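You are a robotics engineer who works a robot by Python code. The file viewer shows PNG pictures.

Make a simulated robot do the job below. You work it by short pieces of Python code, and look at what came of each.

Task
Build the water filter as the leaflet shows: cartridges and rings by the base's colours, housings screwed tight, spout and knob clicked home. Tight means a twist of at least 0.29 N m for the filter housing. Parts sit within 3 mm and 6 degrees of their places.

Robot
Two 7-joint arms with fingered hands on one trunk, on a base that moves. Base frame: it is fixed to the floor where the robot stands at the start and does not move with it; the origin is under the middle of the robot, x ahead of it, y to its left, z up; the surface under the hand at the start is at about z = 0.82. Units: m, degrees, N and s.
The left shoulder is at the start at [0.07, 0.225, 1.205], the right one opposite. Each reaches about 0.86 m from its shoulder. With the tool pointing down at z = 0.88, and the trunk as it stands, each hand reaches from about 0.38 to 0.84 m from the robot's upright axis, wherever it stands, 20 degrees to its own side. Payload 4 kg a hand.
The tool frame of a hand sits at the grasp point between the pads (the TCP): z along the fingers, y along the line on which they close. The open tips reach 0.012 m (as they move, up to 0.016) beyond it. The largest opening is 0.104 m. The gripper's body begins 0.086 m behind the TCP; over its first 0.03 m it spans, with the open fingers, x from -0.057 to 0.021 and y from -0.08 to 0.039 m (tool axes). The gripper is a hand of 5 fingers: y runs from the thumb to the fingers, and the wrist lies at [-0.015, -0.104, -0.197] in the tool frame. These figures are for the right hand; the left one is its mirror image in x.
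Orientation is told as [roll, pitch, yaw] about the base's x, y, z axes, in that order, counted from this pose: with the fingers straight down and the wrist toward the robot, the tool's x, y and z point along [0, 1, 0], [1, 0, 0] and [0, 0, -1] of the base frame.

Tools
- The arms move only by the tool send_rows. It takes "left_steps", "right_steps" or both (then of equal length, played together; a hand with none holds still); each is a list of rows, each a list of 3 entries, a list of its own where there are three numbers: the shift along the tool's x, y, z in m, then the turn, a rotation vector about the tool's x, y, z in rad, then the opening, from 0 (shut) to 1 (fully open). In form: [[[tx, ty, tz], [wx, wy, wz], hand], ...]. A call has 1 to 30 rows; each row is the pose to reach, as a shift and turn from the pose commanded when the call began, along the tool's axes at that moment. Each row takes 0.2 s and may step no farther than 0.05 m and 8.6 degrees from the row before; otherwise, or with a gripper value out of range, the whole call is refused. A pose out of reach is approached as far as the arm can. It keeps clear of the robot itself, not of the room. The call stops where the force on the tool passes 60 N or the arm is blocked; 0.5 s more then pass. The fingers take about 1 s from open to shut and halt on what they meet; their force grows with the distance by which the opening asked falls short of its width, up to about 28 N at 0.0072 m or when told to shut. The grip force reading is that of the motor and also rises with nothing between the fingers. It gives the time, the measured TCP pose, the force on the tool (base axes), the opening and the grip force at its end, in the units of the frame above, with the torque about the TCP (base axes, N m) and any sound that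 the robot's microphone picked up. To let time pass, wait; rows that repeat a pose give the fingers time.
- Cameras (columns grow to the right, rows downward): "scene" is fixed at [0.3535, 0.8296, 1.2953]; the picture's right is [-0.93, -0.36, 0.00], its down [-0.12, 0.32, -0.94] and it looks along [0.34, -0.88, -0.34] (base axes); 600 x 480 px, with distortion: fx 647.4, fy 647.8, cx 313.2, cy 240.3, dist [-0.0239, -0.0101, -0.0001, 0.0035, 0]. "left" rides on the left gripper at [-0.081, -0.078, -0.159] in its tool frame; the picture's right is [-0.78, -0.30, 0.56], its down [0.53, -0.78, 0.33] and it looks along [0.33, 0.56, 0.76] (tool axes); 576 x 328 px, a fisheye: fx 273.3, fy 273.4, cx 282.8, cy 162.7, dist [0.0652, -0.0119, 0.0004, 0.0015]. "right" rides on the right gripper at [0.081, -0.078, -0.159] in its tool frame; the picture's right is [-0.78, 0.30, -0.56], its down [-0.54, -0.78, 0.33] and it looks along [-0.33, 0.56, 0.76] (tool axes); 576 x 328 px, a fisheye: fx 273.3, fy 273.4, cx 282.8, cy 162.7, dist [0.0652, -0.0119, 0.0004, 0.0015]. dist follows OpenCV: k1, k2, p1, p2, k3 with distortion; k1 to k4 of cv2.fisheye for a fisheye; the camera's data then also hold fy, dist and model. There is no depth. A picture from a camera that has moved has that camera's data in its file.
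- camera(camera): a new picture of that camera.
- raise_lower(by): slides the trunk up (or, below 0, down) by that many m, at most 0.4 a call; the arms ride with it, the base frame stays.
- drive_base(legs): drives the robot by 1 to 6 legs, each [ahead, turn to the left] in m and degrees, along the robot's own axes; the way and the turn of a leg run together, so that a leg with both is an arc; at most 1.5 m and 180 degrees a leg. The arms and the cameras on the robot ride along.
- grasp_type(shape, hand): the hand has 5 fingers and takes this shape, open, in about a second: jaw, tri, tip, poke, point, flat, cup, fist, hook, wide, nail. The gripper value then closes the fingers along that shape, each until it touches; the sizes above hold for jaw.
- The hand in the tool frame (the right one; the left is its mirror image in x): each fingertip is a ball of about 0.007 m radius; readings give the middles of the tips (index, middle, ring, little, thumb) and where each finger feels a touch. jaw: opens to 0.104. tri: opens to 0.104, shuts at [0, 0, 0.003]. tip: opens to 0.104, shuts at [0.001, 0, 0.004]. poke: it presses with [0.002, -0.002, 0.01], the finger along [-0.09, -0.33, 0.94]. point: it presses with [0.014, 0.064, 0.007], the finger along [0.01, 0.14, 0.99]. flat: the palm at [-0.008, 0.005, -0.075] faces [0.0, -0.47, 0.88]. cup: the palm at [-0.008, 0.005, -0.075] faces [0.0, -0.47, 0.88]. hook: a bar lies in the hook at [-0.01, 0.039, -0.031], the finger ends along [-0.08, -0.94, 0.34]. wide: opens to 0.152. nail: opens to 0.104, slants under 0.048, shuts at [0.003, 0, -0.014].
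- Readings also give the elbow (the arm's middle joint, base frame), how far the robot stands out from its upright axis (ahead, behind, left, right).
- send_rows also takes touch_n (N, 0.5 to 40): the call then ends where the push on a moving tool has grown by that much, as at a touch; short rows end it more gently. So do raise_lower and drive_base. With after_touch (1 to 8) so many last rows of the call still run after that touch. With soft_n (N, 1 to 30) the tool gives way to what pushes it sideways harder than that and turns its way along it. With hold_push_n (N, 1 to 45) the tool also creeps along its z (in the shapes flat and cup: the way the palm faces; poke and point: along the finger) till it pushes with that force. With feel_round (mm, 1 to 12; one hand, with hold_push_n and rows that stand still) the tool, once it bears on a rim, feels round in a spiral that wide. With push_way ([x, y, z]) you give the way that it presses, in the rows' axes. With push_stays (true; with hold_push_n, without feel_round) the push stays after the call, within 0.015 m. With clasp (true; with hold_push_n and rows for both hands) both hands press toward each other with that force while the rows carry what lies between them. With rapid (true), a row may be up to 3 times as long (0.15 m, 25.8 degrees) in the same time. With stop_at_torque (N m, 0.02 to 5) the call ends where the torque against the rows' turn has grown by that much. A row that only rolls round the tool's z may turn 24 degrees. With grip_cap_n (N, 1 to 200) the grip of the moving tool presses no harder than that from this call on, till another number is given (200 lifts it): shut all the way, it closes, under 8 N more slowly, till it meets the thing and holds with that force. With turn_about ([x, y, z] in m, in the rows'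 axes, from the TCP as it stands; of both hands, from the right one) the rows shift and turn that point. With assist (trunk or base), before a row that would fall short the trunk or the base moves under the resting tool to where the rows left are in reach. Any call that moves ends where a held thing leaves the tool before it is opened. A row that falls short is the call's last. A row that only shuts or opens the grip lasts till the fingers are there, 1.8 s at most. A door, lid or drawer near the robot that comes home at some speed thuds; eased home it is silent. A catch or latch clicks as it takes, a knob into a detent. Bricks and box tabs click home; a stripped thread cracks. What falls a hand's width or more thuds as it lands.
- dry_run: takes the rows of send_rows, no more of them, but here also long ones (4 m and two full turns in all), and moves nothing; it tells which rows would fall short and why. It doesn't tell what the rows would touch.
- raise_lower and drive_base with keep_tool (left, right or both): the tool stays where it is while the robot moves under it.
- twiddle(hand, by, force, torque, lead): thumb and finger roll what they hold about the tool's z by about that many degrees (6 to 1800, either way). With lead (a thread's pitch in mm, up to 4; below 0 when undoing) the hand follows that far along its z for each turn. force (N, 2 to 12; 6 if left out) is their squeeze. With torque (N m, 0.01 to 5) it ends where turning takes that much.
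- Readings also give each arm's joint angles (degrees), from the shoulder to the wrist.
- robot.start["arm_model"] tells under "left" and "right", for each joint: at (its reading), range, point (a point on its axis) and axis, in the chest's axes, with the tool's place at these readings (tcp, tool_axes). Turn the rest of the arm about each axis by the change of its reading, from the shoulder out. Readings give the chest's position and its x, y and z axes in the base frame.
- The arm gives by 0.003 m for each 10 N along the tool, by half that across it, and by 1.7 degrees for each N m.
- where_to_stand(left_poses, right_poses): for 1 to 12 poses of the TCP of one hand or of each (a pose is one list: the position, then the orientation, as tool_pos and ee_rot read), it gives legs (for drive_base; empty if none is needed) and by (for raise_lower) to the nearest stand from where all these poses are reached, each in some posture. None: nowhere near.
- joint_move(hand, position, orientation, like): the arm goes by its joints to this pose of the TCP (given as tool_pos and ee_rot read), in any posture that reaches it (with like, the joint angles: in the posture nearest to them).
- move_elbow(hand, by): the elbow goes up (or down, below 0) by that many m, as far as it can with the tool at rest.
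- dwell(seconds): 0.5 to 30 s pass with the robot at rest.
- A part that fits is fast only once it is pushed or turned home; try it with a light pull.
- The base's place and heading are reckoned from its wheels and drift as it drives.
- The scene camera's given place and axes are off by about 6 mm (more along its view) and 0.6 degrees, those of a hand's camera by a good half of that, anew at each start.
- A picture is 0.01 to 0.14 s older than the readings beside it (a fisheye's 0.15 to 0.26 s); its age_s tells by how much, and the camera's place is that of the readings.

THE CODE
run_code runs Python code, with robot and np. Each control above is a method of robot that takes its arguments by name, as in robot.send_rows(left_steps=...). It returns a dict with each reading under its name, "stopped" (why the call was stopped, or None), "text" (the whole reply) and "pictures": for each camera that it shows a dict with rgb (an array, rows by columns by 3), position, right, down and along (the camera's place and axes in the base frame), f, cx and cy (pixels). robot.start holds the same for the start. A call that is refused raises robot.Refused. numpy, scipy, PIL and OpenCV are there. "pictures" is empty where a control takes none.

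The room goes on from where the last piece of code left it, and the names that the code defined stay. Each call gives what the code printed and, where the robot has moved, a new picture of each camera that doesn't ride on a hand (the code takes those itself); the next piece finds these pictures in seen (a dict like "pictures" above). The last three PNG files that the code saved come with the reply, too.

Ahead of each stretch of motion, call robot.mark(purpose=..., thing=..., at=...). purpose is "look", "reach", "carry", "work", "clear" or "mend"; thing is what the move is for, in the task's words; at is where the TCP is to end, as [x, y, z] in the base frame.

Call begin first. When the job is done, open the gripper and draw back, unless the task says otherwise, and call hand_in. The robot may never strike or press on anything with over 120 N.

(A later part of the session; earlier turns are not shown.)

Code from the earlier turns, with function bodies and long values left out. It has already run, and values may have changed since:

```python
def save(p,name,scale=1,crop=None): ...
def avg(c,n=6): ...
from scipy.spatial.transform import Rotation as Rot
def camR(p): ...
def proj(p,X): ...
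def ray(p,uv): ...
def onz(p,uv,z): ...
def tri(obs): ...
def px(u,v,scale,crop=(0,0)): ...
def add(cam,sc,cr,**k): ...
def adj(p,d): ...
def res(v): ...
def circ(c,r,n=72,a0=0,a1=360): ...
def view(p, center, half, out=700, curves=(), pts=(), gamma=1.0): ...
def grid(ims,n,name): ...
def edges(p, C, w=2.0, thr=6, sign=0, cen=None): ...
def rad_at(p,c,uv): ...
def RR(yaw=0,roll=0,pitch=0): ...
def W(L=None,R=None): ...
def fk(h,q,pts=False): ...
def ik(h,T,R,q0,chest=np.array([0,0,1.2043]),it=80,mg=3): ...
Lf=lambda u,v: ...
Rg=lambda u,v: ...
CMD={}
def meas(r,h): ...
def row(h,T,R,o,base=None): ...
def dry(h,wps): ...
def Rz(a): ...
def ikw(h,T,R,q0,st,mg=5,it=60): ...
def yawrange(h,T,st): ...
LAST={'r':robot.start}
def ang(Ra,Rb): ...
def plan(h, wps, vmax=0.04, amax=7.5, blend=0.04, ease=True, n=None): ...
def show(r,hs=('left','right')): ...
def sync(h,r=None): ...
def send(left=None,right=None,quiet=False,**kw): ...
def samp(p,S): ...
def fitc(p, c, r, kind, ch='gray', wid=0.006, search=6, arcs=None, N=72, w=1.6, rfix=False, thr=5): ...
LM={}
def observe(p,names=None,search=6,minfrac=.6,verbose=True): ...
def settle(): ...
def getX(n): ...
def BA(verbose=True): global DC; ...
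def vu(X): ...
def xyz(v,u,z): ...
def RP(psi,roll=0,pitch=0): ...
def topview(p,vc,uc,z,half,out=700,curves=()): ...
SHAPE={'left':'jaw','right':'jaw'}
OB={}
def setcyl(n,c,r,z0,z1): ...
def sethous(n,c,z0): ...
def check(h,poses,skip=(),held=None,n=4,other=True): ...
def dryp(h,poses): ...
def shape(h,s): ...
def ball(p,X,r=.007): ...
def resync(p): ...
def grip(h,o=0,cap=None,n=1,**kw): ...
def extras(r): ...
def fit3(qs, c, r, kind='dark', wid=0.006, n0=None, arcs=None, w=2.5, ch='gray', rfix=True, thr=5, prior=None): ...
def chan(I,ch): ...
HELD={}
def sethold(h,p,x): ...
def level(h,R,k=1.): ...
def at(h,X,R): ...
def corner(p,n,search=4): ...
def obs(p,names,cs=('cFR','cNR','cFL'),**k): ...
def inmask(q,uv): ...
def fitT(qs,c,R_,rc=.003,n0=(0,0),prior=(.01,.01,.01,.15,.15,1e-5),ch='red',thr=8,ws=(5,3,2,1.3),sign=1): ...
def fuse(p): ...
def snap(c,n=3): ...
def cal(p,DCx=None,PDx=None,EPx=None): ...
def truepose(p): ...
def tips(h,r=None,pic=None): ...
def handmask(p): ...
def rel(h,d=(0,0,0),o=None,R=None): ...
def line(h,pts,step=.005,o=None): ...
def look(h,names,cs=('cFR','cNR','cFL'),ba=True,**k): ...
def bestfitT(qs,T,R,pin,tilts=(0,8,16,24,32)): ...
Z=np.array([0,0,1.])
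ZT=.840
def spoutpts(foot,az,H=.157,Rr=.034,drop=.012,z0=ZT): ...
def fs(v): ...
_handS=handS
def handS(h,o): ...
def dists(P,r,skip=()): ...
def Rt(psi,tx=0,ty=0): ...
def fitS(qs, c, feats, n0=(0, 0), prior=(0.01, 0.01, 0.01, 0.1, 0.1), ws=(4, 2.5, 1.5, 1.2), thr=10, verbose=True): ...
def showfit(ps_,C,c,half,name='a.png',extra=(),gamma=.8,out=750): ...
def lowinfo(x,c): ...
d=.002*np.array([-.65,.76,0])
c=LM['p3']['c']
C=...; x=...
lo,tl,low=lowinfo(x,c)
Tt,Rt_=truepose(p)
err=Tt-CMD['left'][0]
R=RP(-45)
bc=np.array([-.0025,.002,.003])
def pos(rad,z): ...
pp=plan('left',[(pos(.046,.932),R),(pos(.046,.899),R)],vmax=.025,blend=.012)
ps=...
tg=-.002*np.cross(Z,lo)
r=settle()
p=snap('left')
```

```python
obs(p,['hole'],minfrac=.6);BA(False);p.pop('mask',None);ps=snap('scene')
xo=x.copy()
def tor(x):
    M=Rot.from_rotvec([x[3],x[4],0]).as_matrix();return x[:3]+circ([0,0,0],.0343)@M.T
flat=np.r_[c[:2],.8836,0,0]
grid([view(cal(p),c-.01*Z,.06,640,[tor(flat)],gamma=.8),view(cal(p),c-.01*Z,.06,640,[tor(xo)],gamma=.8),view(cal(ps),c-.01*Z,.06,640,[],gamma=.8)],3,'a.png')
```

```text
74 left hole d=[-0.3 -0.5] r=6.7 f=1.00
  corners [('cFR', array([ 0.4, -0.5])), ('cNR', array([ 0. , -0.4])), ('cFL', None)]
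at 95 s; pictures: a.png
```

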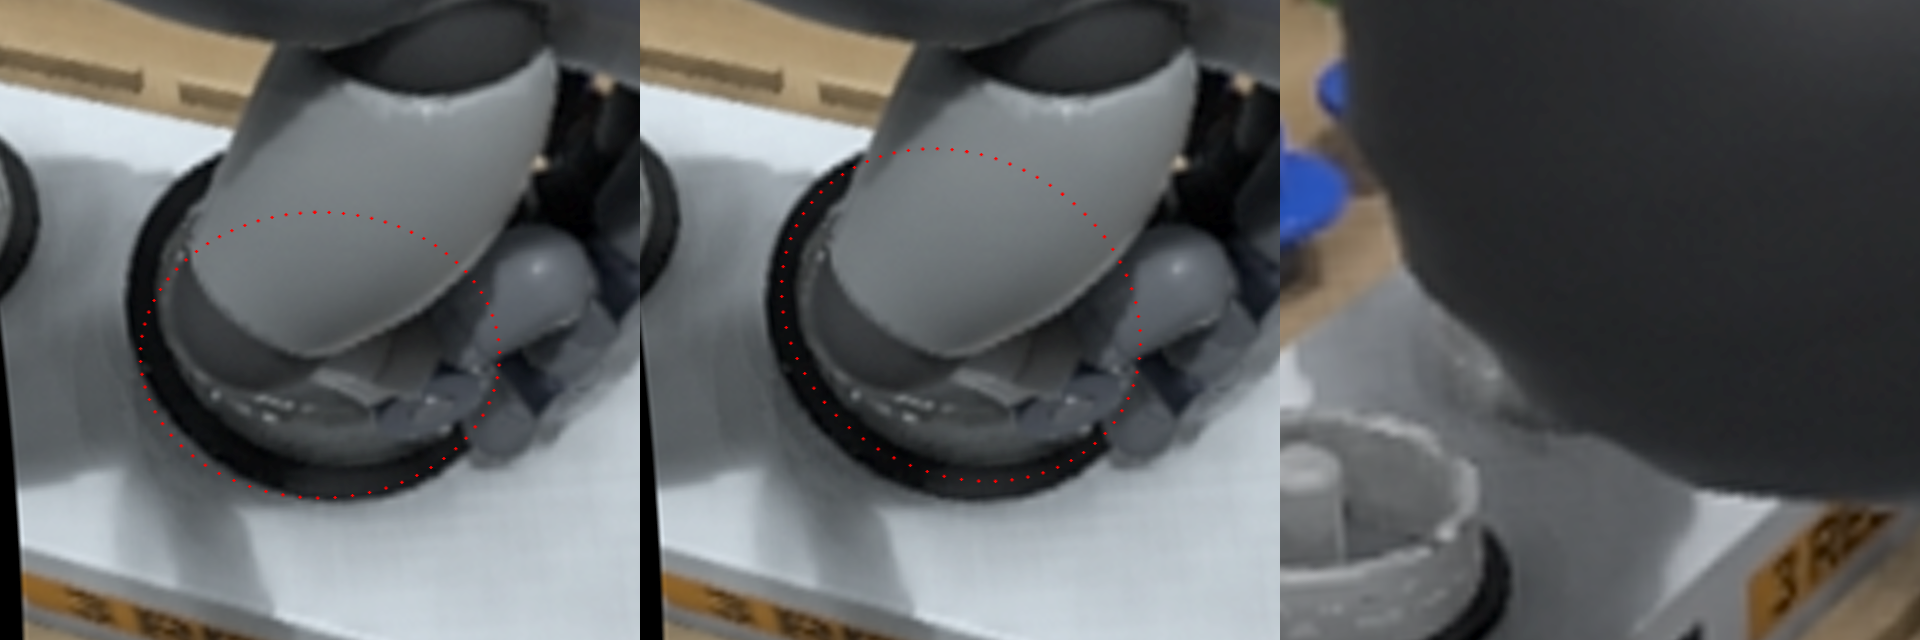

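```python
r=send(left=[rel('left',-.0007*lo+.0005*Z),rel('left',-.0014*lo+.002*Z),rel('left',-.0014*lo+.004*Z),rel('left',.001*lo+.010*Z)],touch_n=8);extras(r)
r=settle();p=snap('left');obs(p,['hole'],minfrac=.6);BA(False)
grid([view(cal(p),c-.01*Z,.06,700,[tor(flat)],gamma=.8),view(cal(p),c-.01*Z,.06,700,[tor(xo)],gamma=.8)],2,'a.png')
```

```text
left pos [0.4937, 0.0251, 0.9018] cmd [0.4911 0.0249 0.9026] rot [0.0, 0.4, -63.3] F [-0.6, -0.6, 0.0] Tq [0.03, 0.02, -0.02] open 0.0 grip 0.0 q [64.3, 56.7, -84.7, 131.6, 52.8, -53.5, 27.1] elb [0.4119, 0.4309, 1.123]
t 96.5 stopped None {'right_touch': [[0.0067, 0.0149, 0.0042], [-0.0073, 0.015, 0.0039], None, None, [0.0003, -0.0183, 0.0034]], "left joints allow a turn about the tool's z of": [210.0, -120.0]}
  > right_touch: [[0.0067, 0.0149, 0.0042], [-0.0073, 0.015, 0.0039], -, -, [0.0003, -0.0183, 0.0034]]
76 left hole d=[-0.4 -0.7] r=6.7 f=1.00
  corners [('cFR', array([ 0.4, -0.5])), ('cNR', array([-0.1, -0.7])), ('cFL', None)]
at 97 s; pictures: scene, a.png
```

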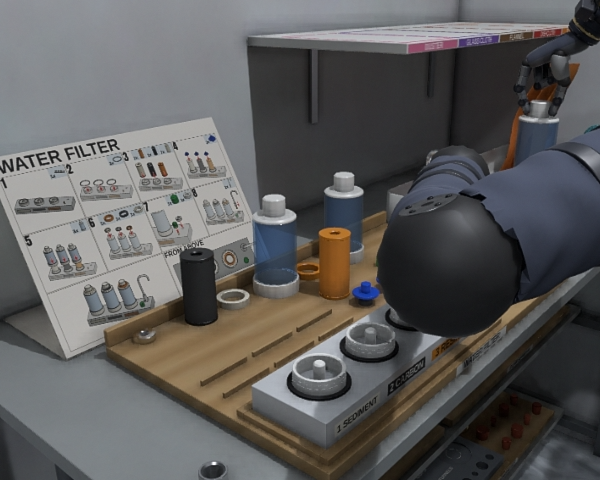

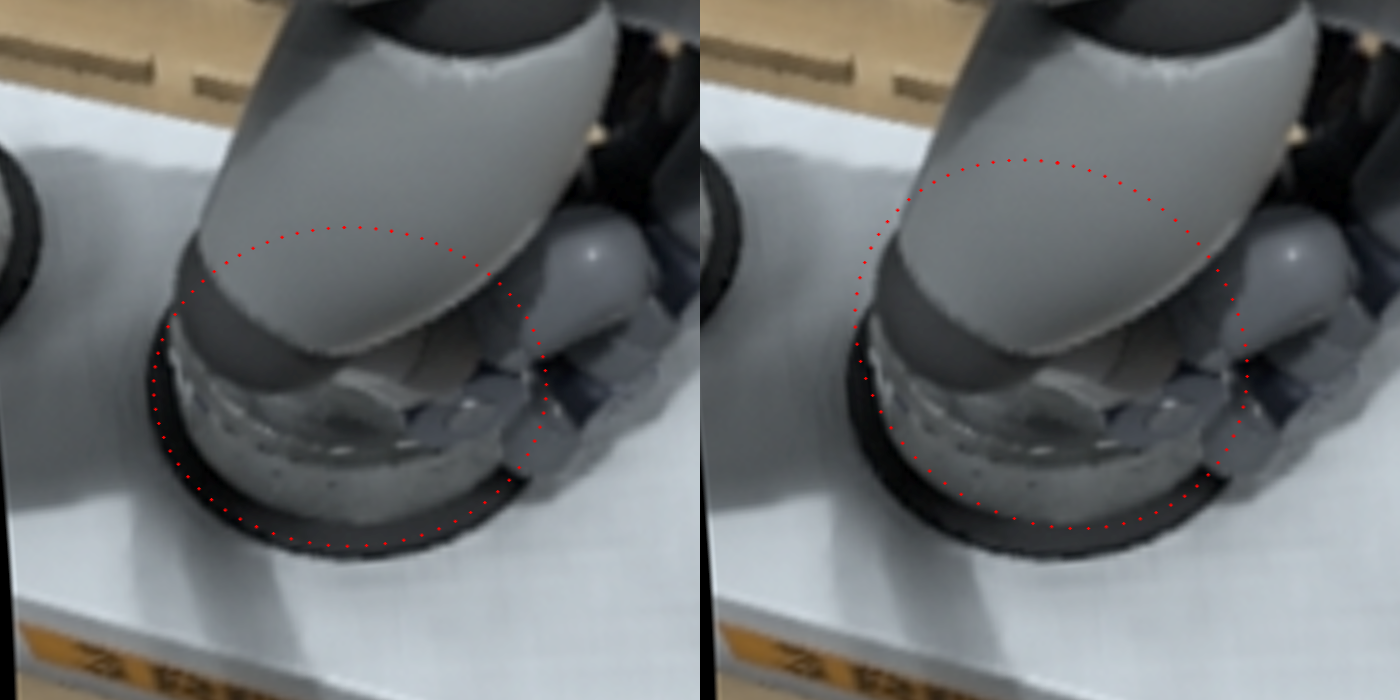

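```python
CART={'W':[('c',.0245,.1048,'far','gray',1),('c',.0245,.1045,'near','gray',1),('s',.0242,.008,.095,'blue',1),('c',.0245,.0005,'near','blue',1),('c',.0088,.105,'all','gray',-1)],
      'K':[('c',.0245,.1045,'far','gray',-1),('s',.0242,.006,.098,'gray',-1),('c',.0245,.0005,'near','gray',-1)],
      'O':[('c',.0245,.1045,'far','orange',1),('c',.0245,.1045,'near','gray',1),('s',.0242,.006,.098,'orange',1),('c',.0245,.0005,'near','orange',1)]}
CH=np.array([[0,0,z,.025] for z in (.0,.02,.04,.06)]+[[.018*np.cos(a),.018*np.sin(a),.078,.007] for a in np.linspace(0,6.28,10)])
T,R=truepose(p);CMD['left'][0]=(CMD['left'][0]+T)/2
c=LM['cartW']['c'];R=RP(-50);T=np.r_[c[:2],.975]
robot.mark(purpose='reach',thing='white sediment cartridge',at=[*c[:2].tolist(),.925])
pp=plan('left',[rel('left',[-.003,-.004,.075]),(T+[0,0,.01],R)],blend=.04);check('left',pp,skip=['p3','base'])
if dryp('left',pp+[(T-[0,0,.05],R,1)]):
    send(left=pp);shape('left','tri')
    send(left=plan('left',[(T-[0,0,.012],R,.66)],vmax=.02),quiet=True)
    p=look('left',['hole'],cs=('cFR','cNR'),minfrac=.6);pr=snap('right');obs(pr,['cap1','cap2','cap3'],cs=());BA(False)
    x,C=fitS([cal(p)],np.r_[c[:2],ZT],CART['W'],prior=(.01,.01,.0005,.001,.001));print(c);showfit([p],C,x[:3]+.06*Z,.08)
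```

```text
clearance [('cartW', 29, 'row6', 's0'), ('stem', 33, 'row0', 's0'), ('p2', 90, 'row0', 's14'), ('cap1', 100, 'row0', 's10')]
dry: every row is in reach
left pos [0.4293, -0.1583, 0.9872] cmd [ 0.4263 -0.1593  0.985 ] rot [0.1, -0.2, -68.2] F [-0.1, -0.2, 0.1] Tq [-0.02, -0.01, -0.01] open 0.0 grip 0.0 q [76.4, 18.5, -82.4, 124.5, 54.0, -74.0, 47.7] elb [0.5126, 0.2321, 1.1363]
t 99.1 stopped None {'right_touch': [[0.0071, 0.0148, 0.0043], [-0.0069, 0.0146, 0.0043], None, None, [0.0002, -0.0195, 0.004]], "left joints allow a turn about the tool's z of": [210.0, -120.0]}
left tri [[-0.0082, 0.0517, 0.0052], [0.009, 0.0519, 0.0045], [0.0246, -0.0068, -0.0547], [0.0367, -0.0088, -0.0613], [-0.0011, -0.0559, 0.0036]] 0.0955 [0.4288, -0.1582, 0.9869]
77 left 
  corners [('cFR', None), ('cNR', None)]
true-cmd [1.1 0.2 2. ] [-0.27 -0.16  0.17] PD [0. 0. 0. 0. 0. 0.]
78 right cap1 d=[-0.8 -1.7] r=21.1 f=0.65 | cap2 d=[-0.4 -1.4] r=21.0 f=0.97 | cap3 d=[-0.  -1.1] r=21.1 f=1.00
  corners []
fitS [ 0.4248 -0.1593  0.8437] tilt [-0. -0.] n ['80/132'] med 0.12
[ 0.4263 -0.1593  0.9451]
at 102 s; pictures: scene, a.png
```

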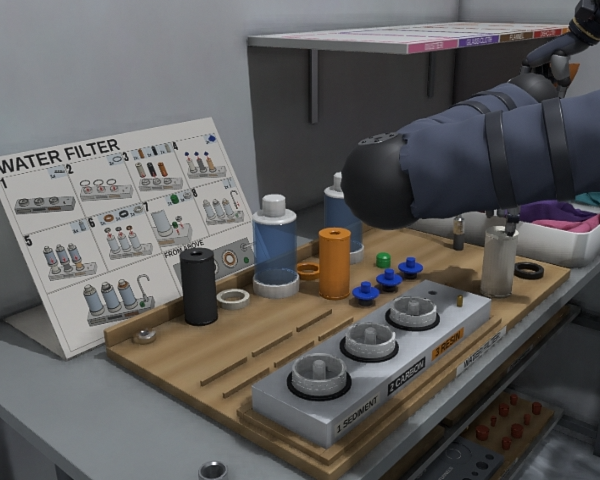

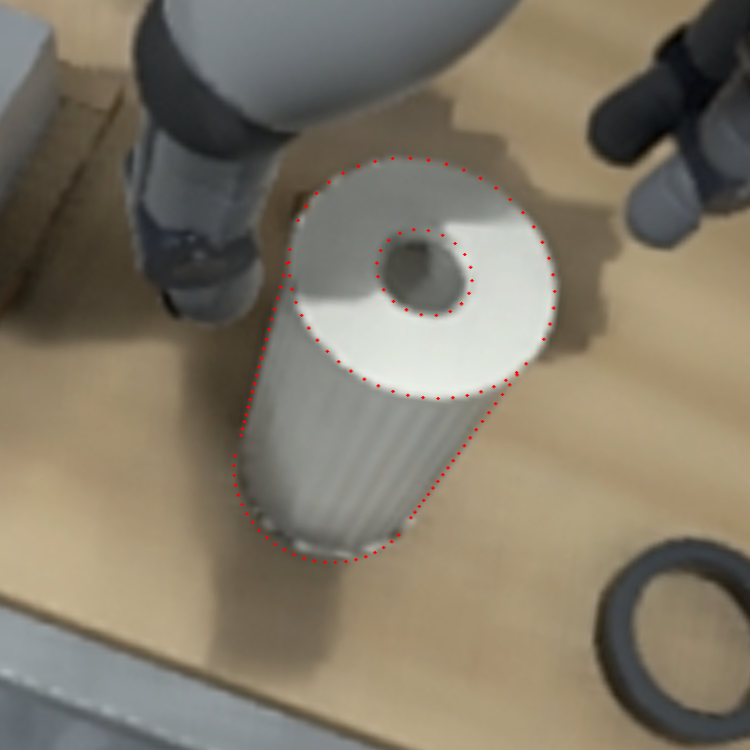

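```python
for k in CART: CART[k]=[(f[0],{.0245:.025,.0242:.0244,.0088:.0085}[f[1]],*f[2:]) for f in CART[k]]
x,C=fitS([cal(p)],np.r_[c[:2],ZT+.0003],CART['W'],prior=(.01,.01,.00005,.001,.001))
def grasp(h,p,cxy,z,o,cap,yb=-.0003,n=2):
    T,R=truepose(p);d=np.r_[cxy[:2],z]-R@[0,yb,0]-T;print('grasp d',d)
    send(**{h:plan(h,[rel(h,d*[1,1,.3]),rel(h,d,o)],vmax=.015,blend=.005)},quiet=True)
    r=send(**{h:[rel(h,o=0)]*n},grip_cap_n=cap);print(r[h+'_fingertips'],r.get(h+'_touch'));return r
grasp('left',p,x,.927,.60,12)
LM['cartW']['gone']=True;del OB['cartW']
c=LM['p1']['c'];R=RP(-10)
robot.mark(purpose='carry',thing='white cartridge onto post 1 (sediment)',at=[*c[:2].tolist(),.968])
HELD['left']=(np.array([0,0,.0867]),np.array([0,0,-1.]))
T=at('left',[c[0],c[1],.914],R)
pp=plan('left',[rel('left',[0,0,.10]),(T+[0,0,.028],R),(T,R)],blend=.035);check('left',pp,held=CH,n=6)
if dryp('left',pp):
    send(left=pp);p=look('left',['p2T','p3T','p2','p3'],minfrac=.55);ps=snap('scene');r=LAST['r'];print(r['left_touch'],r['left_mean force'])
    T,R=truepose(p);x,C=fitS([cal(p),cal(ps)],T+R@HELD['left'][0],CART['W'],prior=(.01,.01,.003,.05,.05));print(R.T@(x[:3]-T),'off',(x[:2]-c[:2])*1000)
    showfit([p,ps],C,x[:3]+.04*Z,.085,extra=[circ(c,.0283)])
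```

```text
fitS [ 0.4267 -0.1603  0.8403] tilt [-0.  0.] n ['83/135'] med 0.19
grasp d [-0.0006 -0.0015 -0.038 ]
left pos [0.4276, -0.1606, 0.9272] cmd [ 0.4257 -0.1608  0.925 ] rot [0.0, -0.2, -68.3] F [0.4, -0.5, -0.1] Tq [-0.02, 0.01, 0.02] open 0.042 grip 12.3 q [69.6, 18.9, -88.0, 122.1, 44.6, -69.5, 47.1] elb [0.498, 0.2361, 1.0946]
t 104.4 stopped None {'left_mean force': [0.1, 0.04, 0.04], 'left_touch': [[-0.0072, 0.0231, 0.0044], [0.007, 0.0227, 0.0032], None, None, [-0.0002, -0.0254, 0.0034]], 'right_mean force': [-0.13, 0.01, -1.37], 'right_touch': [[0.0078, 0.0151, 0.0032], [-0.0065, 0.0151, 0.004], None, None, [-0.0001, -0.0191, 0.0026]], "left joints allow a turn about the tool's z of": [210.0, -120.0]}
[[-0.0087, 0.0267, 0.0041], [0.0097, 0.0254, 0.0035], [0.0258, -0.0076, -0.0569], [0.0355, -0.0078, -0.0635], [0.0, -0.0307, 0.0035]] [[-0.0072, 0.0231, 0.0044], [0.007, 0.0227, 0.0032], None, None, [-0.0002, -0.0254, 0.0034]]
clearance [('p1', 9, 'row14', 's37'), ('base', 35, 'row14', 's37'), ('p3', 35, 'row7', 's37'), ('p2', 35, 'row9', 's38'), ('stem', 44, 'row6', 's43'), ('rK', 53, 'row0', 's41')]
dry: every row is in reach
left pos [0.5788, 0.2443, 1.0024] cmd [0.578  0.2455 1.0007] rot [0.0, -0.1, -28.7] F [-0.1, 0.2, -1.2] Tq [-0.01, 0.01, -0.02] open 0.0408 grip 11.8 q [67.9, 89.7, -69.4, 127.3, 74.9, -54.0, 23.7] elb [0.2706, 0.5219, 1.2048]
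t 107.9 stopped None {'left_touch': [[-0.009, 0.0216, 0.004], [0.0072, 0.0209, 0.004], None, None, [-0.0019, -0.0262, 0.003]], 'right_touch': [[0.0065, 0.0154, 0.0043], [-0.0072, 0.015, 0.004], None, None, [0.0001, -0.0192, 0.003]], "left joints allow a turn about the tool's z of": [200.0, -130.0]}
79 left p2T d=[ 0.4 -0.5] r=6.6 f=0.92 | p3T d=[ 0.5 -0.8] r=6.7 f=0.86 | p2 d=[ 0.7 -0.5] r=28.5 f=0.99 | p3 d=[ 0.6 -0.8] r=28.6 f=1.00
  corners [('cFR', array([-0.1, -0.6])), ('cNR', None), ('cFL', None)]
true-cmd [-0.2 -1.   0.7] [-0.02 -0.16 -0.23] PD [-0.3  0.3 -0.3  0.5  0.  -0.1]
[[-0.0084, 0.0222, 0.004], [0.0067, 0.0214, 0.004], None, None, [-0.0009, -0.0257, 0.0027]] [-0.02, 0.39, -0.46]
fitS [0.5763 0.2421 0.9161] tilt [-1.1 -0.3] n ['31/135', '59/135'] med 0.27
[-0.003  -0.0003  0.0852] off [-1.7104 -3.4461]
at 108 s; pictures: scene, a.png
```

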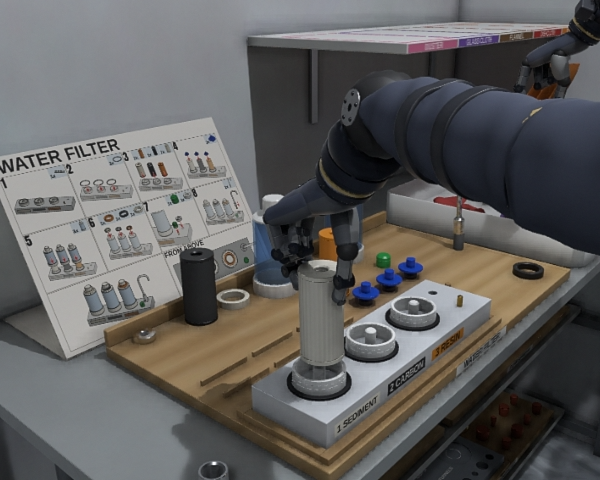

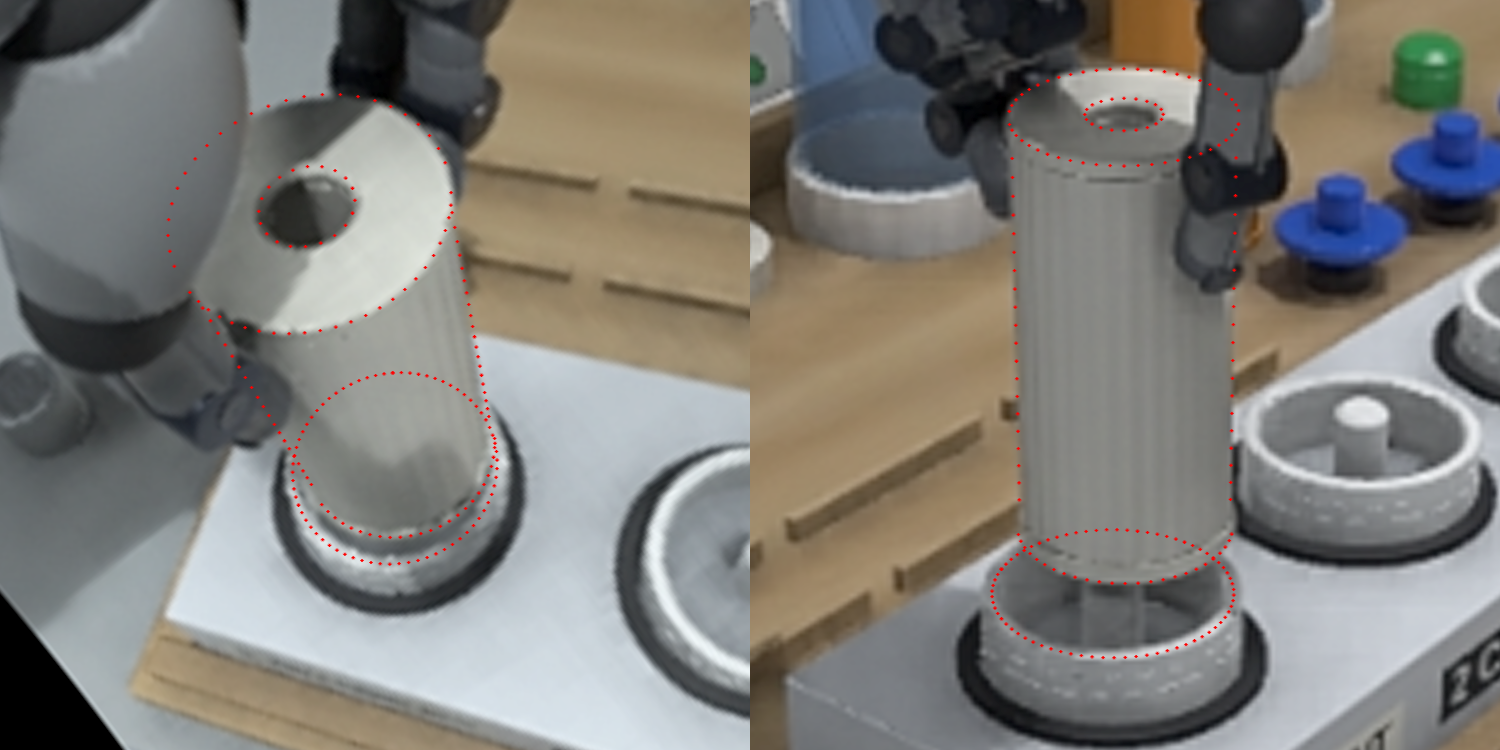

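```python
def aligned(h,x,cxy,k=1.):
    M=Rot.from_rotvec(-k*np.r_[x[3:5],0]).as_matrix();T,R=CMD[h][:2];Tt=LASTT[h]
    Tn=np.r_[cxy[:2],x[2]]+M@(Tt-x[:3]);return T+(Tn-Tt),M@R
LASTT={}
def insert(h,p,x,cxy,fast,slow,touch=4,first=.003,k=1.,step=.005,**kw):
    LASTT[h]=truepose(p)[0];T,R=aligned(h,x,cxy,k);o=CMD[h][2]
    zs=list(np.linspace(first,fast,int(np.ceil((fast-first)/step))+1))+list(np.arange(fast+.002,slow+1e-6,.002))
    z0=LASTT[h][2]
    r=send(**{h:[(T-z*Z,R,o) for z in zs]},touch_n=touch,**kw);print('went down',round(z0-r[h+'_tool_pos'][2],4),'bottom at',round(x[2]-(z0-r[h+'_tool_pos'][2]),4))
    for k_,v in r.items():
        if 'sound' in k_ or 'hear' in k_: print(k_,v)
    return r
def show(r,hs=('left','right')):
    for h in hs:
        print(h,'pos',r[h+'_tool_pos'],'cmd',CMD[h][0],'rot',r[h+'_ee_rot'],'F',r[h+'_force'],'Tq',r[h+'_wrist_torque'],'open',r[h+'_opening'],'grip',r[h+'_gripper_force'],'q',r[h+'_joint angles'],'elb',r[h+'_elbow'])
    std=set(robot.start.keys());oth=[x for x in('left','right') if x not in hs]
    print('t',r['t'],'stopped',r['stopped'],{k:v for k,v in r.items() if k not in std and not k.startswith('stopped') and not any(k.startswith(o) for o in oth)})
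r=insert('left',p,x,c,.031,.039)
ps=snap('scene');save(view(cal(ps),c+.03*Z,.085,750),'a.png')
```

```text
left pos [0.5801, 0.2478, 0.9672] cmd [0.5801 0.2478 0.9672] rot [0.7, 0.5, -28.5] F [1.0, -0.6, 0.4] Tq [-0.06, -0.05, 0.02] open 0.0401 grip 11.9 q [63.9, 88.7, -72.0, 126.1, 69.5, -50.0, 25.0] elb [0.2742, 0.5217, 1.2013]
t 111.2 stopped stopped in row 11 (left hand): the force on the tool changed by as much as was asked; the commanded pose now lies on the row's line, as far along as the tool got {'left_touch': [[-0.0093, 0.0217, 0.0038], [0.0074, 0.0214, 0.0035], None, None, [-0.0007, -0.0263, 0.0021]], "left joints allow a turn about the tool's z of": [200.0, -130.0]}
went down 0.0342 bottom at 0.882
at 111 s; pictures: scene, a.png
```

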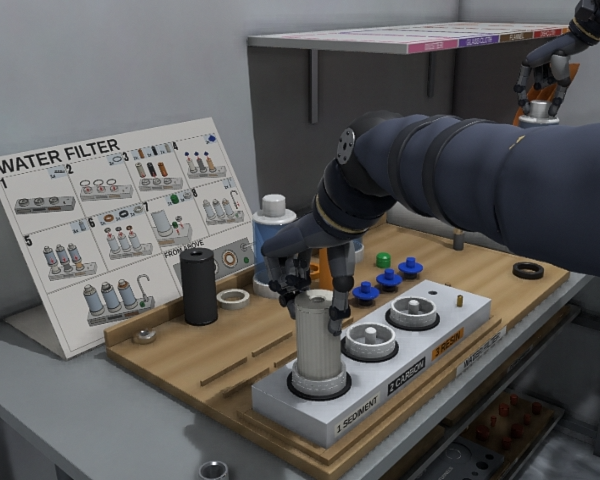

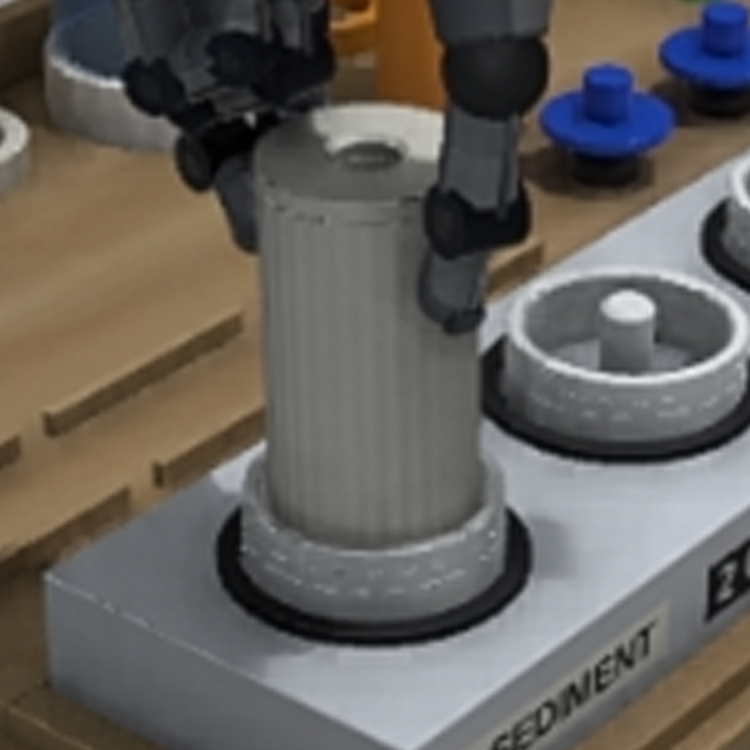

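```python
def release(h,o,thing,up=.04):
    robot.mark(purpose='clear',thing=thing,at=(CMD[h][0]+up*Z).tolist())
    return send(**{h:[rel(h,o=o)]},quiet=True)
release('left',.62,'white cartridge')
setcyl('cW',LM['p1']['c'],.025,.88,.9857)
c=LM['cartK']['c'];R=RP(0);T=np.r_[c[:2],.963]
robot.mark(purpose='reach',thing='black carbon cartridge',at=[*c[:2].tolist(),.927])
pp=plan('left',[rel('left',[0,0,.062],.66),(T+[-.005,.003,.05],R),(T,R,.66)],blend=.028);check('left',pp)
if dryp('left',pp+[(T-[0,0,.036],R,1)]):
    send(left=pp)
    p=look('left',['rW','rO','cap1'],cs=(),minfrac=.6)
    x,C=fitS([cal(p)],np.r_[c[:2],ZT+.0003],CART['K'],prior=(.01,.01,.00005,.001,.001));print(c);showfit([p],C,x[:3]+.06*Z,.08);save(p,'l.png',2.5)
```

```text
clearance [('cW', 7, 'row0', 's20'), ('cartK', 15, 'row10', 's0'), ('p1', 71, 'row0', 's5'), ('leaflet', 73, 'row10', 's10')]
dry: every row is in reach
left pos [0.8277, 0.0941, 0.9597] cmd [0.8265 0.0928 0.963 ] rot [0.0, 0.3, -18.8] F [-0.4, 0.0, 0.6] Tq [0.01, 0.0, 0.0] open 0.0692 grip 0.0 q [74.4, 35.6, -70.7, 69.4, 59.7, -61.0, 25.7] elb [0.4893, 0.3307, 1.1357]
t 115.5 stopped None {"left joints allow a turn about the tool's z of": [60.0, -90.0]}
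82 left rW d=[0.4 0. ] r=22.3 f=1.00
  corners []
true-cmd [ 0.2  0.6 -2.9] [ 0.09  0.27 -0.3 ] PD [-0.2 -0.  -0.1  0.   0.2 -0.1]
fitS [0.8269 0.0924 0.8403] tilt [ 0. -0.] n ['70/90'] med 0.19
[0.8265 0.0928 0.9452]
at 116 s; pictures: scene, a.png, l.png
```

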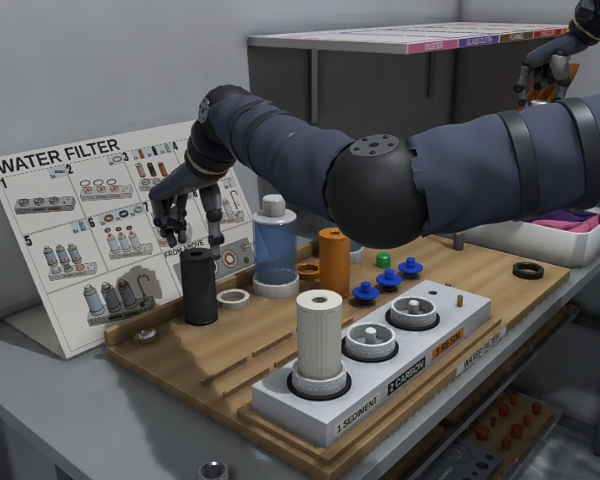

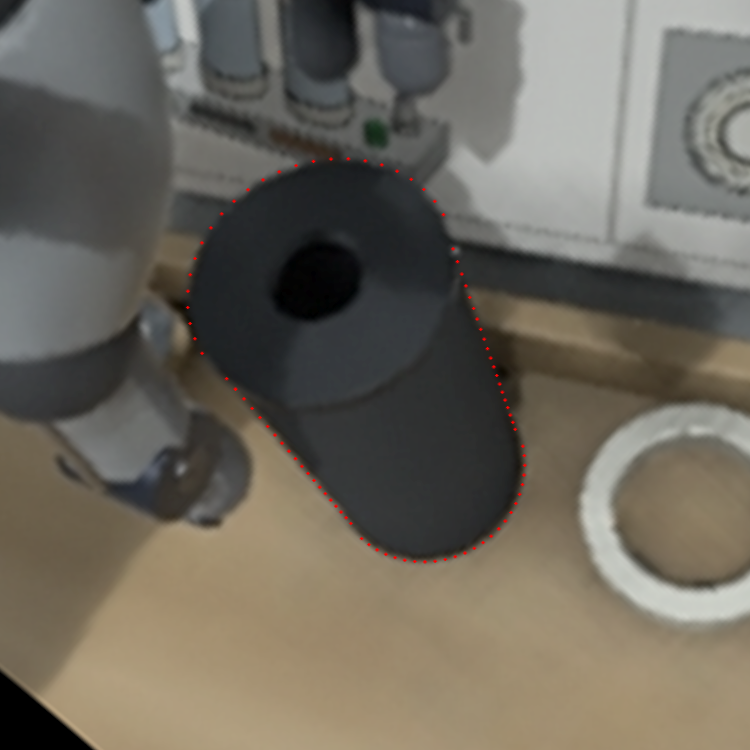

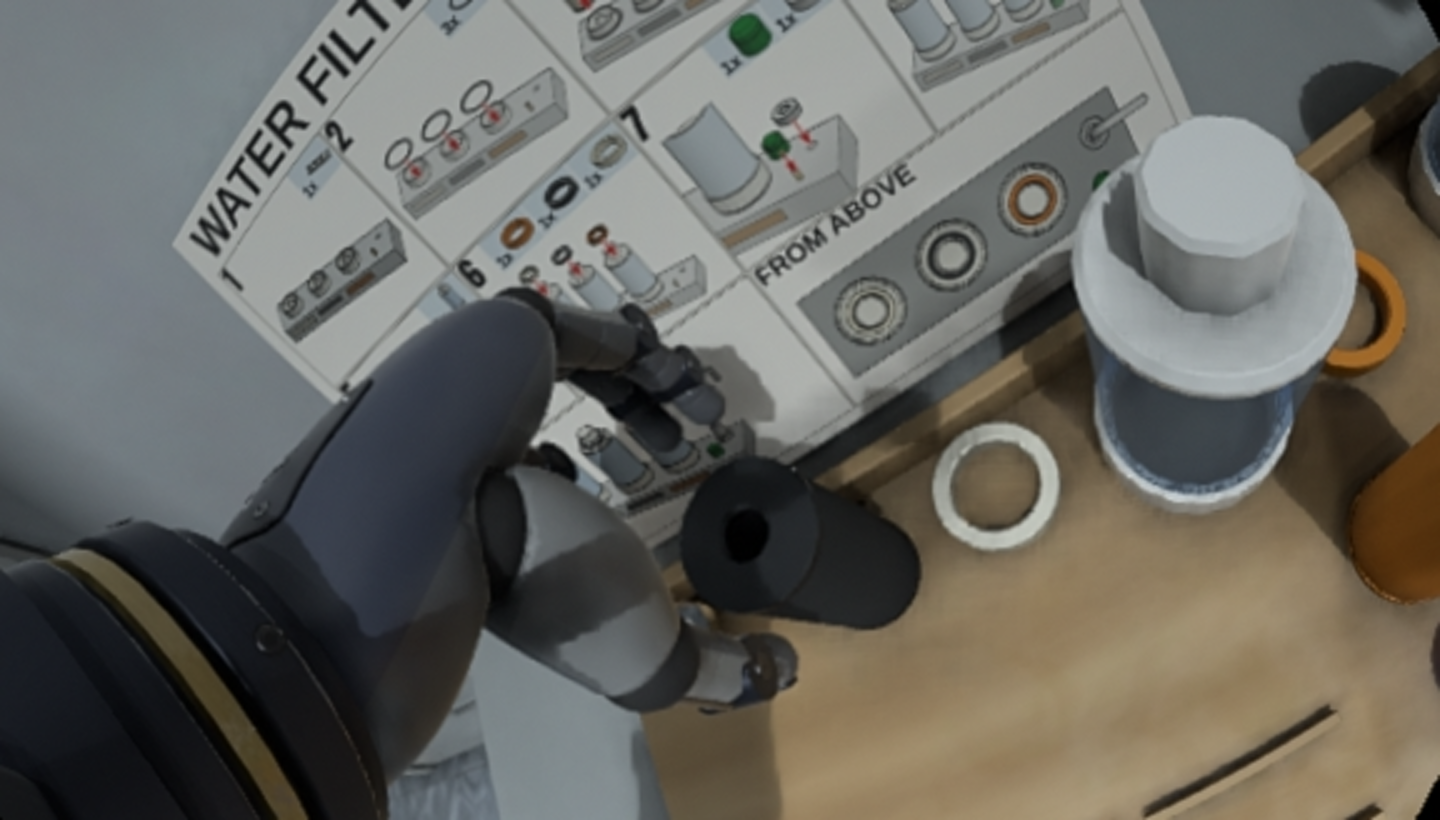

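```python
grasp('left',p,x,.927,.60,12)
LM['cartK']['gone']=True;del OB['cartK']
c=LM['p2']['c'];R=RP(-22)
robot.mark(purpose='carry',thing='black cartridge onto post 2 (carbon)',at=[*c[:2].tolist(),.968])
HELD['left']=(np.array([-.0015,-.0003,.0867]),np.array([0,0,-1.]))
T=at('left',[c[0],c[1],.914],R)
pp=plan('left',[rel('left',[-.01,0,.07]),(T+[.01,0,.03],R),(T,R)],blend=.035);check('left',pp,held=CH,n=6)
if dryp('left',pp):
    send(left=pp);p=look('left',['p3T','p3','hole','cap1','cap2'],minfrac=.55);ps=snap('scene');r=LAST['r'];print(r['left_touch'],r['left_mean force'])
    T,R=truepose(p);x,C=fitS([cal(p),cal(ps)],T+R@HELD['left'][0],CART['K'],prior=(.01,.01,.001,.05,.05));print(R.T@(x[:3]-T),'off',(x[:2]-c[:2])*1000)
    showfit([p,ps],C,x[:3]+.04*Z,.085,extra=[circ(c,.0283)])
```

```text
grasp d [ 0.0004 -0.001  -0.0331]
left pos [0.8269, 0.0906, 0.9267] cmd [0.827  0.0917 0.9299] rot [0.0, 0.3, -18.8] F [0.6, -0.1, -0.6] Tq [-0.01, -0.02, -0.02] open 0.0418 grip 12.0 q [71.4, 34.8, -71.1, 68.0, 57.9, -57.7, 26.0] elb [0.4877, 0.3254, 1.1213]
t 118.7 stopped None {'left_mean force': [-0.05, 0.06, 0.06], 'left_touch': [[-0.0067, 0.0218, 0.0039], [0.0079, 0.0219, 0.0038], None, None, [-0.0002, -0.0254, 0.0044]], "left joints allow a turn about the tool's z of": [60.0, -90.0]}
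[[-0.0093, 0.0264, 0.0043], [0.0086, 0.0273, 0.0046], [0.0245, -0.0071, -0.0579], [0.0356, -0.0085, -0.0651], [0.0005, -0.0305, 0.0025]] [[-0.0067, 0.0218, 0.0039], [0.0079, 0.0219, 0.0038], None, None, [-0.0002, -0.0254, 0.0044]]
clearance [('p2', 9, 'row10', 's37'), ('wall', 10, 'row0', 's40'), ('rW', 23, 'row0', 's42'), ('base', 35, 'row10', 's37'), ('p1', 46, 'row10', 's46'), ('p3', 48, 'row10', 's42')]
dry: every row is in reach
left pos [0.5471, 0.1519, 0.9998] cmd [0.5472 0.1515 1.0007] rot [0.1, 0.4, -40.2] F [-0.6, -0.1, -0.5] Tq [-0.02, 0.02, 0.02] open 0.0415 grip 11.6 q [66.6, 77.9, -66.1, 133.9, 70.7, -61.0, 28.4] elb [0.3258, 0.5003, 1.1763]
t 121.3 stopped None {'left_touch': [[-0.0072, 0.0221, 0.0038], [0.0084, 0.0221, 0.004], None, None, [-0.0001, -0.0261, 0.0033]], "left joints allow a turn about the tool's z of": [210.0, -130.0]}
83 left p3T d=[ 1.4 -0. ] r=6.7 f=0.99 | p3 d=[ 1.5 -0.2] r=28.5 f=1.00 | hole d=[ 1.6 -0.2] r=6.6 f=1.00 | cap1 d=[ 1.3 -0.1] r=21.3 f=0.89 | cap2 d=[1.7 0.2] r=21.4 f=0.81
  corners [('cFR', array([-1.2, -0.3])), ('cNR', array([-1.4, -0.3])), ('cFL', None)]
true-cmd [-1.1  0.9 -0.9] [0.31 0.3  0.2 ] PD [-1.1  0.1 -0.1 -0.1  0.7 -1.1]
[[-0.0074, 0.0222, 0.004], [0.0082, 0.0225, 0.0039], None, None, [-0.0003, -0.0269, 0.0026]] [-0.04, 0.1, -0.95]
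fitS [0.5448 0.1531 0.9144] tilt [-0.9  1. ] n ['42/90', '68/90'] med 0.15
[-0.0004 -0.0008  0.0853] off [-1.2121  2.5027]
at 122 s; pictures: scene, a.png
```

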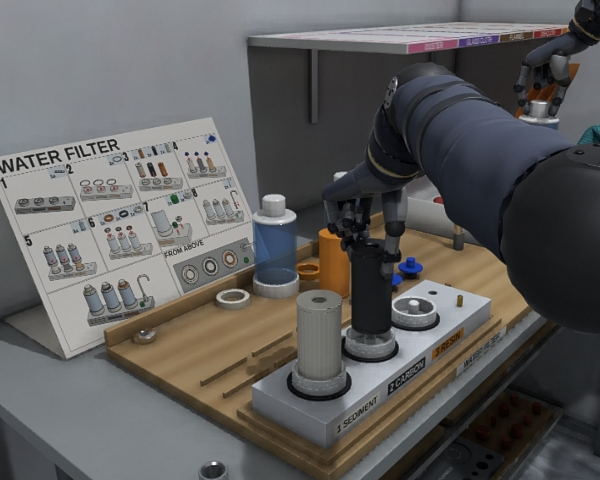

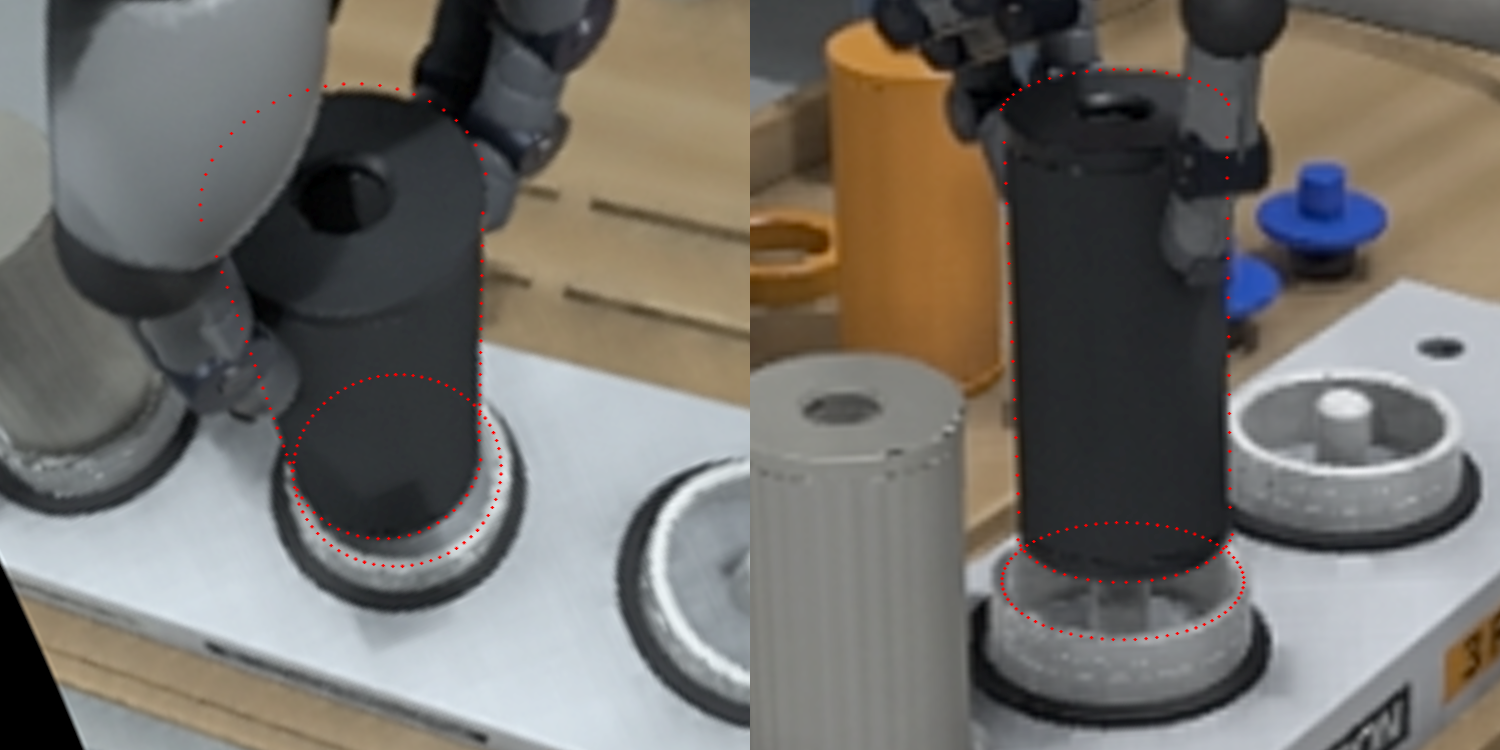

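```python
r=insert('left',p,x,c,.030,.038)
def handS(h,o,_f=handS):
    if SHAPE[h]=='tri':
        t=o*.052+.007;m=max(t+.004,.036);S=[]
        for x_ in (.009,-.009): S+=[(x_,t,.0035,.0075),(x_,t+.006,-.012,.009),(x_*.9,m+.002,-.033,.010),(x_*.8,(m+.04)/2,-.055,.011),(x_*.7,.036,-.075,.014)]
        for x_,z0 in[(-.027,-.027),(-.043,-.035)]: S+=[(x_,.028,z0,.01),(x_,.005,z0-.004,.009),(x_,.034,-.07,.014)]
        S+=[(0,-t,.003,.0078),(0,-t-.002,-.015,.01),(0,-max(t+.002,.03),-.035,.012),(0,-max(t-.005,.035),-.06,.016),(0,-.04,-.085,.02)]
        return np.vstack([np.array(S)*([-1,1,1,1] if h=='left' else 1),_handS(h,o)[-9:]])
    return _f(h,o)
def scan(h,T,o,psis,skip=(),tx=0,ty=0):
    S=handS(h,o)
    for psi in psis:
        R=Rt(psi,tx,ty);D=dists(T+S[:,:3]@R.T,S[:,3],skip);k=sorted(D,key=lambda n:D[n][0])[:2]
        print('  ',psi,[(n,round(D[n][0]*1000),D[n][1]) for n in k])
setcyl('cK',LM['p2']['c'],.025,.88,.9857)
scan('left',np.r_[LM['cartO']['c'][:2],.929],.62,range(-120,100,15),skip=['cartO'])
```

```text
left pos [0.5474, 0.1473, 0.9677] cmd [0.5474 0.1473 0.9677] rot [0.9, -0.1, -40.5] F [0.1, 0.3, -2.0] Tq [0.0, 0.01, 0.0] open 0.0413 grip 12.0 q [62.1, 76.7, -68.5, 133.8, 62.8, -57.6, 30.6] elb [0.331, 0.4986, 1.1674]
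t 124.6 stopped stopped in row 11 (left hand): the force on the tool changed by as much as was asked; the commanded pose now lies on the row's line, as far along as the tool got {'left_touch': [[-0.006, 0.0209, 0.0038], [0.0086, 0.0222, 0.0048], None, None, [-0.0001, -0.0258, 0.0031]], "left joints allow a turn about the tool's z of": [210.0, -120.0]}
went down 0.0321 bottom at 0.8824
   -120 [('hA', 15, 18), ('hAk', 24, 25)]
   -105 [('hA', 24, 18), ('hAk', 29, 25)]
   -90 [('hA', 20, 14), ('hAk', 32, 22)]
   -75 [('hA', 12, 14), ('hAk', 30, 14)]
   -60 [('hA', 7, 14), ('hAk', 26, 14)]
   -45 [('hA', 3, 13), ('hAk', 18, 15)]
   -30 [('hA', -2, 13), ('hAk', 10, 15)]
   -15 [('hA', 0, 13), ('hAk', 10, 15)]
   0 [('hA', 8, 7), ('hAk', 17, 15)]
   15 [('hA', 3, 7), ('hAk', 22, 7)]
   30 [('hA', 4, 2), ('hAk', 23, 2)]
   45 [('hA', 4, 2), ('hAk', 22, 2)]
   60 [('hA', 8, 2), ('hAk', 27, 2)]
   75 [('hA', 17, 2), ('hAk', 36, 2)]
   90 [('hA', 29, 2), ('hAk', 46, 4)]
at 125 s; pictures: scene
```

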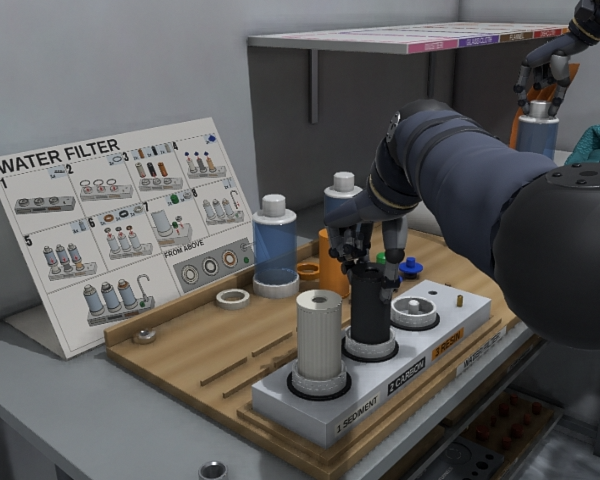

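```python
release('left',.62,'black cartridge')
c=LM['cartO']['c'];R=RP(-85);T=np.r_[c[:2],.965]
robot.mark(purpose='reach',thing='orange resin cartridge',at=[*c[:2].tolist(),.93])
pp=plan('left',[rel('left',[0,0,.062],.64,RP(-25)),(T+[-.01,.003,.06],R),(T,R,.64)],blend=.028);check('left',pp)
if dryp('left',pp+[(T-[0,0,.036],R,1)]):
    send(left=pp)
    p=look('left',['cap1','cap2','cap3','hole'],cs=('cFR','cNR'),minfrac=.6)
    x,C=fitS([cal(p)],np.r_[c[:2],ZT+.0003],CART['O'],prior=(.01,.01,.00005,.001,.001));print(c);showfit([p],C,x[:3]+.06*Z,.08);save(p,'l.png',2.5)
```

```text
clearance [('cK', 4, 'row0', 's16'), ('cartO', 15, 'row12', 's16'), ('hA', 33, 'row12', 's14'), ('hAk', 36, 'row12', 's14')]
dry: every row is in reach
left pos [0.6714, -0.0631, 0.9602] cmd [ 0.6693 -0.0609  0.965 ] rot [-0.2, 0.4, -103.5] F [-0.2, 0.1, 0.6] Tq [0.0, -0.04, -0.03] open 0.0666 grip 0.0 q [73.3, 23.7, -68.5, 70.0, 99.5, -75.3, -53.2] elb [0.5059, 0.2632, 1.1226]
t 129.3 stopped None {"left joints allow a turn about the tool's z of": [60.0, -220.0]}
85 left cap1 d=[0.2 0.3] r=21.0 f=1.00 | cap2 d=[0.4 0.4] r=21.1 f=0.97 | cap3 d=[0.4 0.6] r=21.2 f=0.96 | hole d=[0.7 0.3] r=6.8 f=1.00
  corners [('cFR', array([-0. ,  0.6])), ('cNR', None)]
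true-cmd [ 1.3 -1.8 -4.5] [0.41 0.12 0.04] PD [-0.2 -0.1  0.5 -0.1  0.5  0.1]
fitS [ 0.6698 -0.0614  0.8403] tilt [-0.1  0. ] n ['99/115'] med 0.26
[ 0.6693 -0.0609  0.945 ]
at 130 s; pictures: scene, a.png, l.png
```

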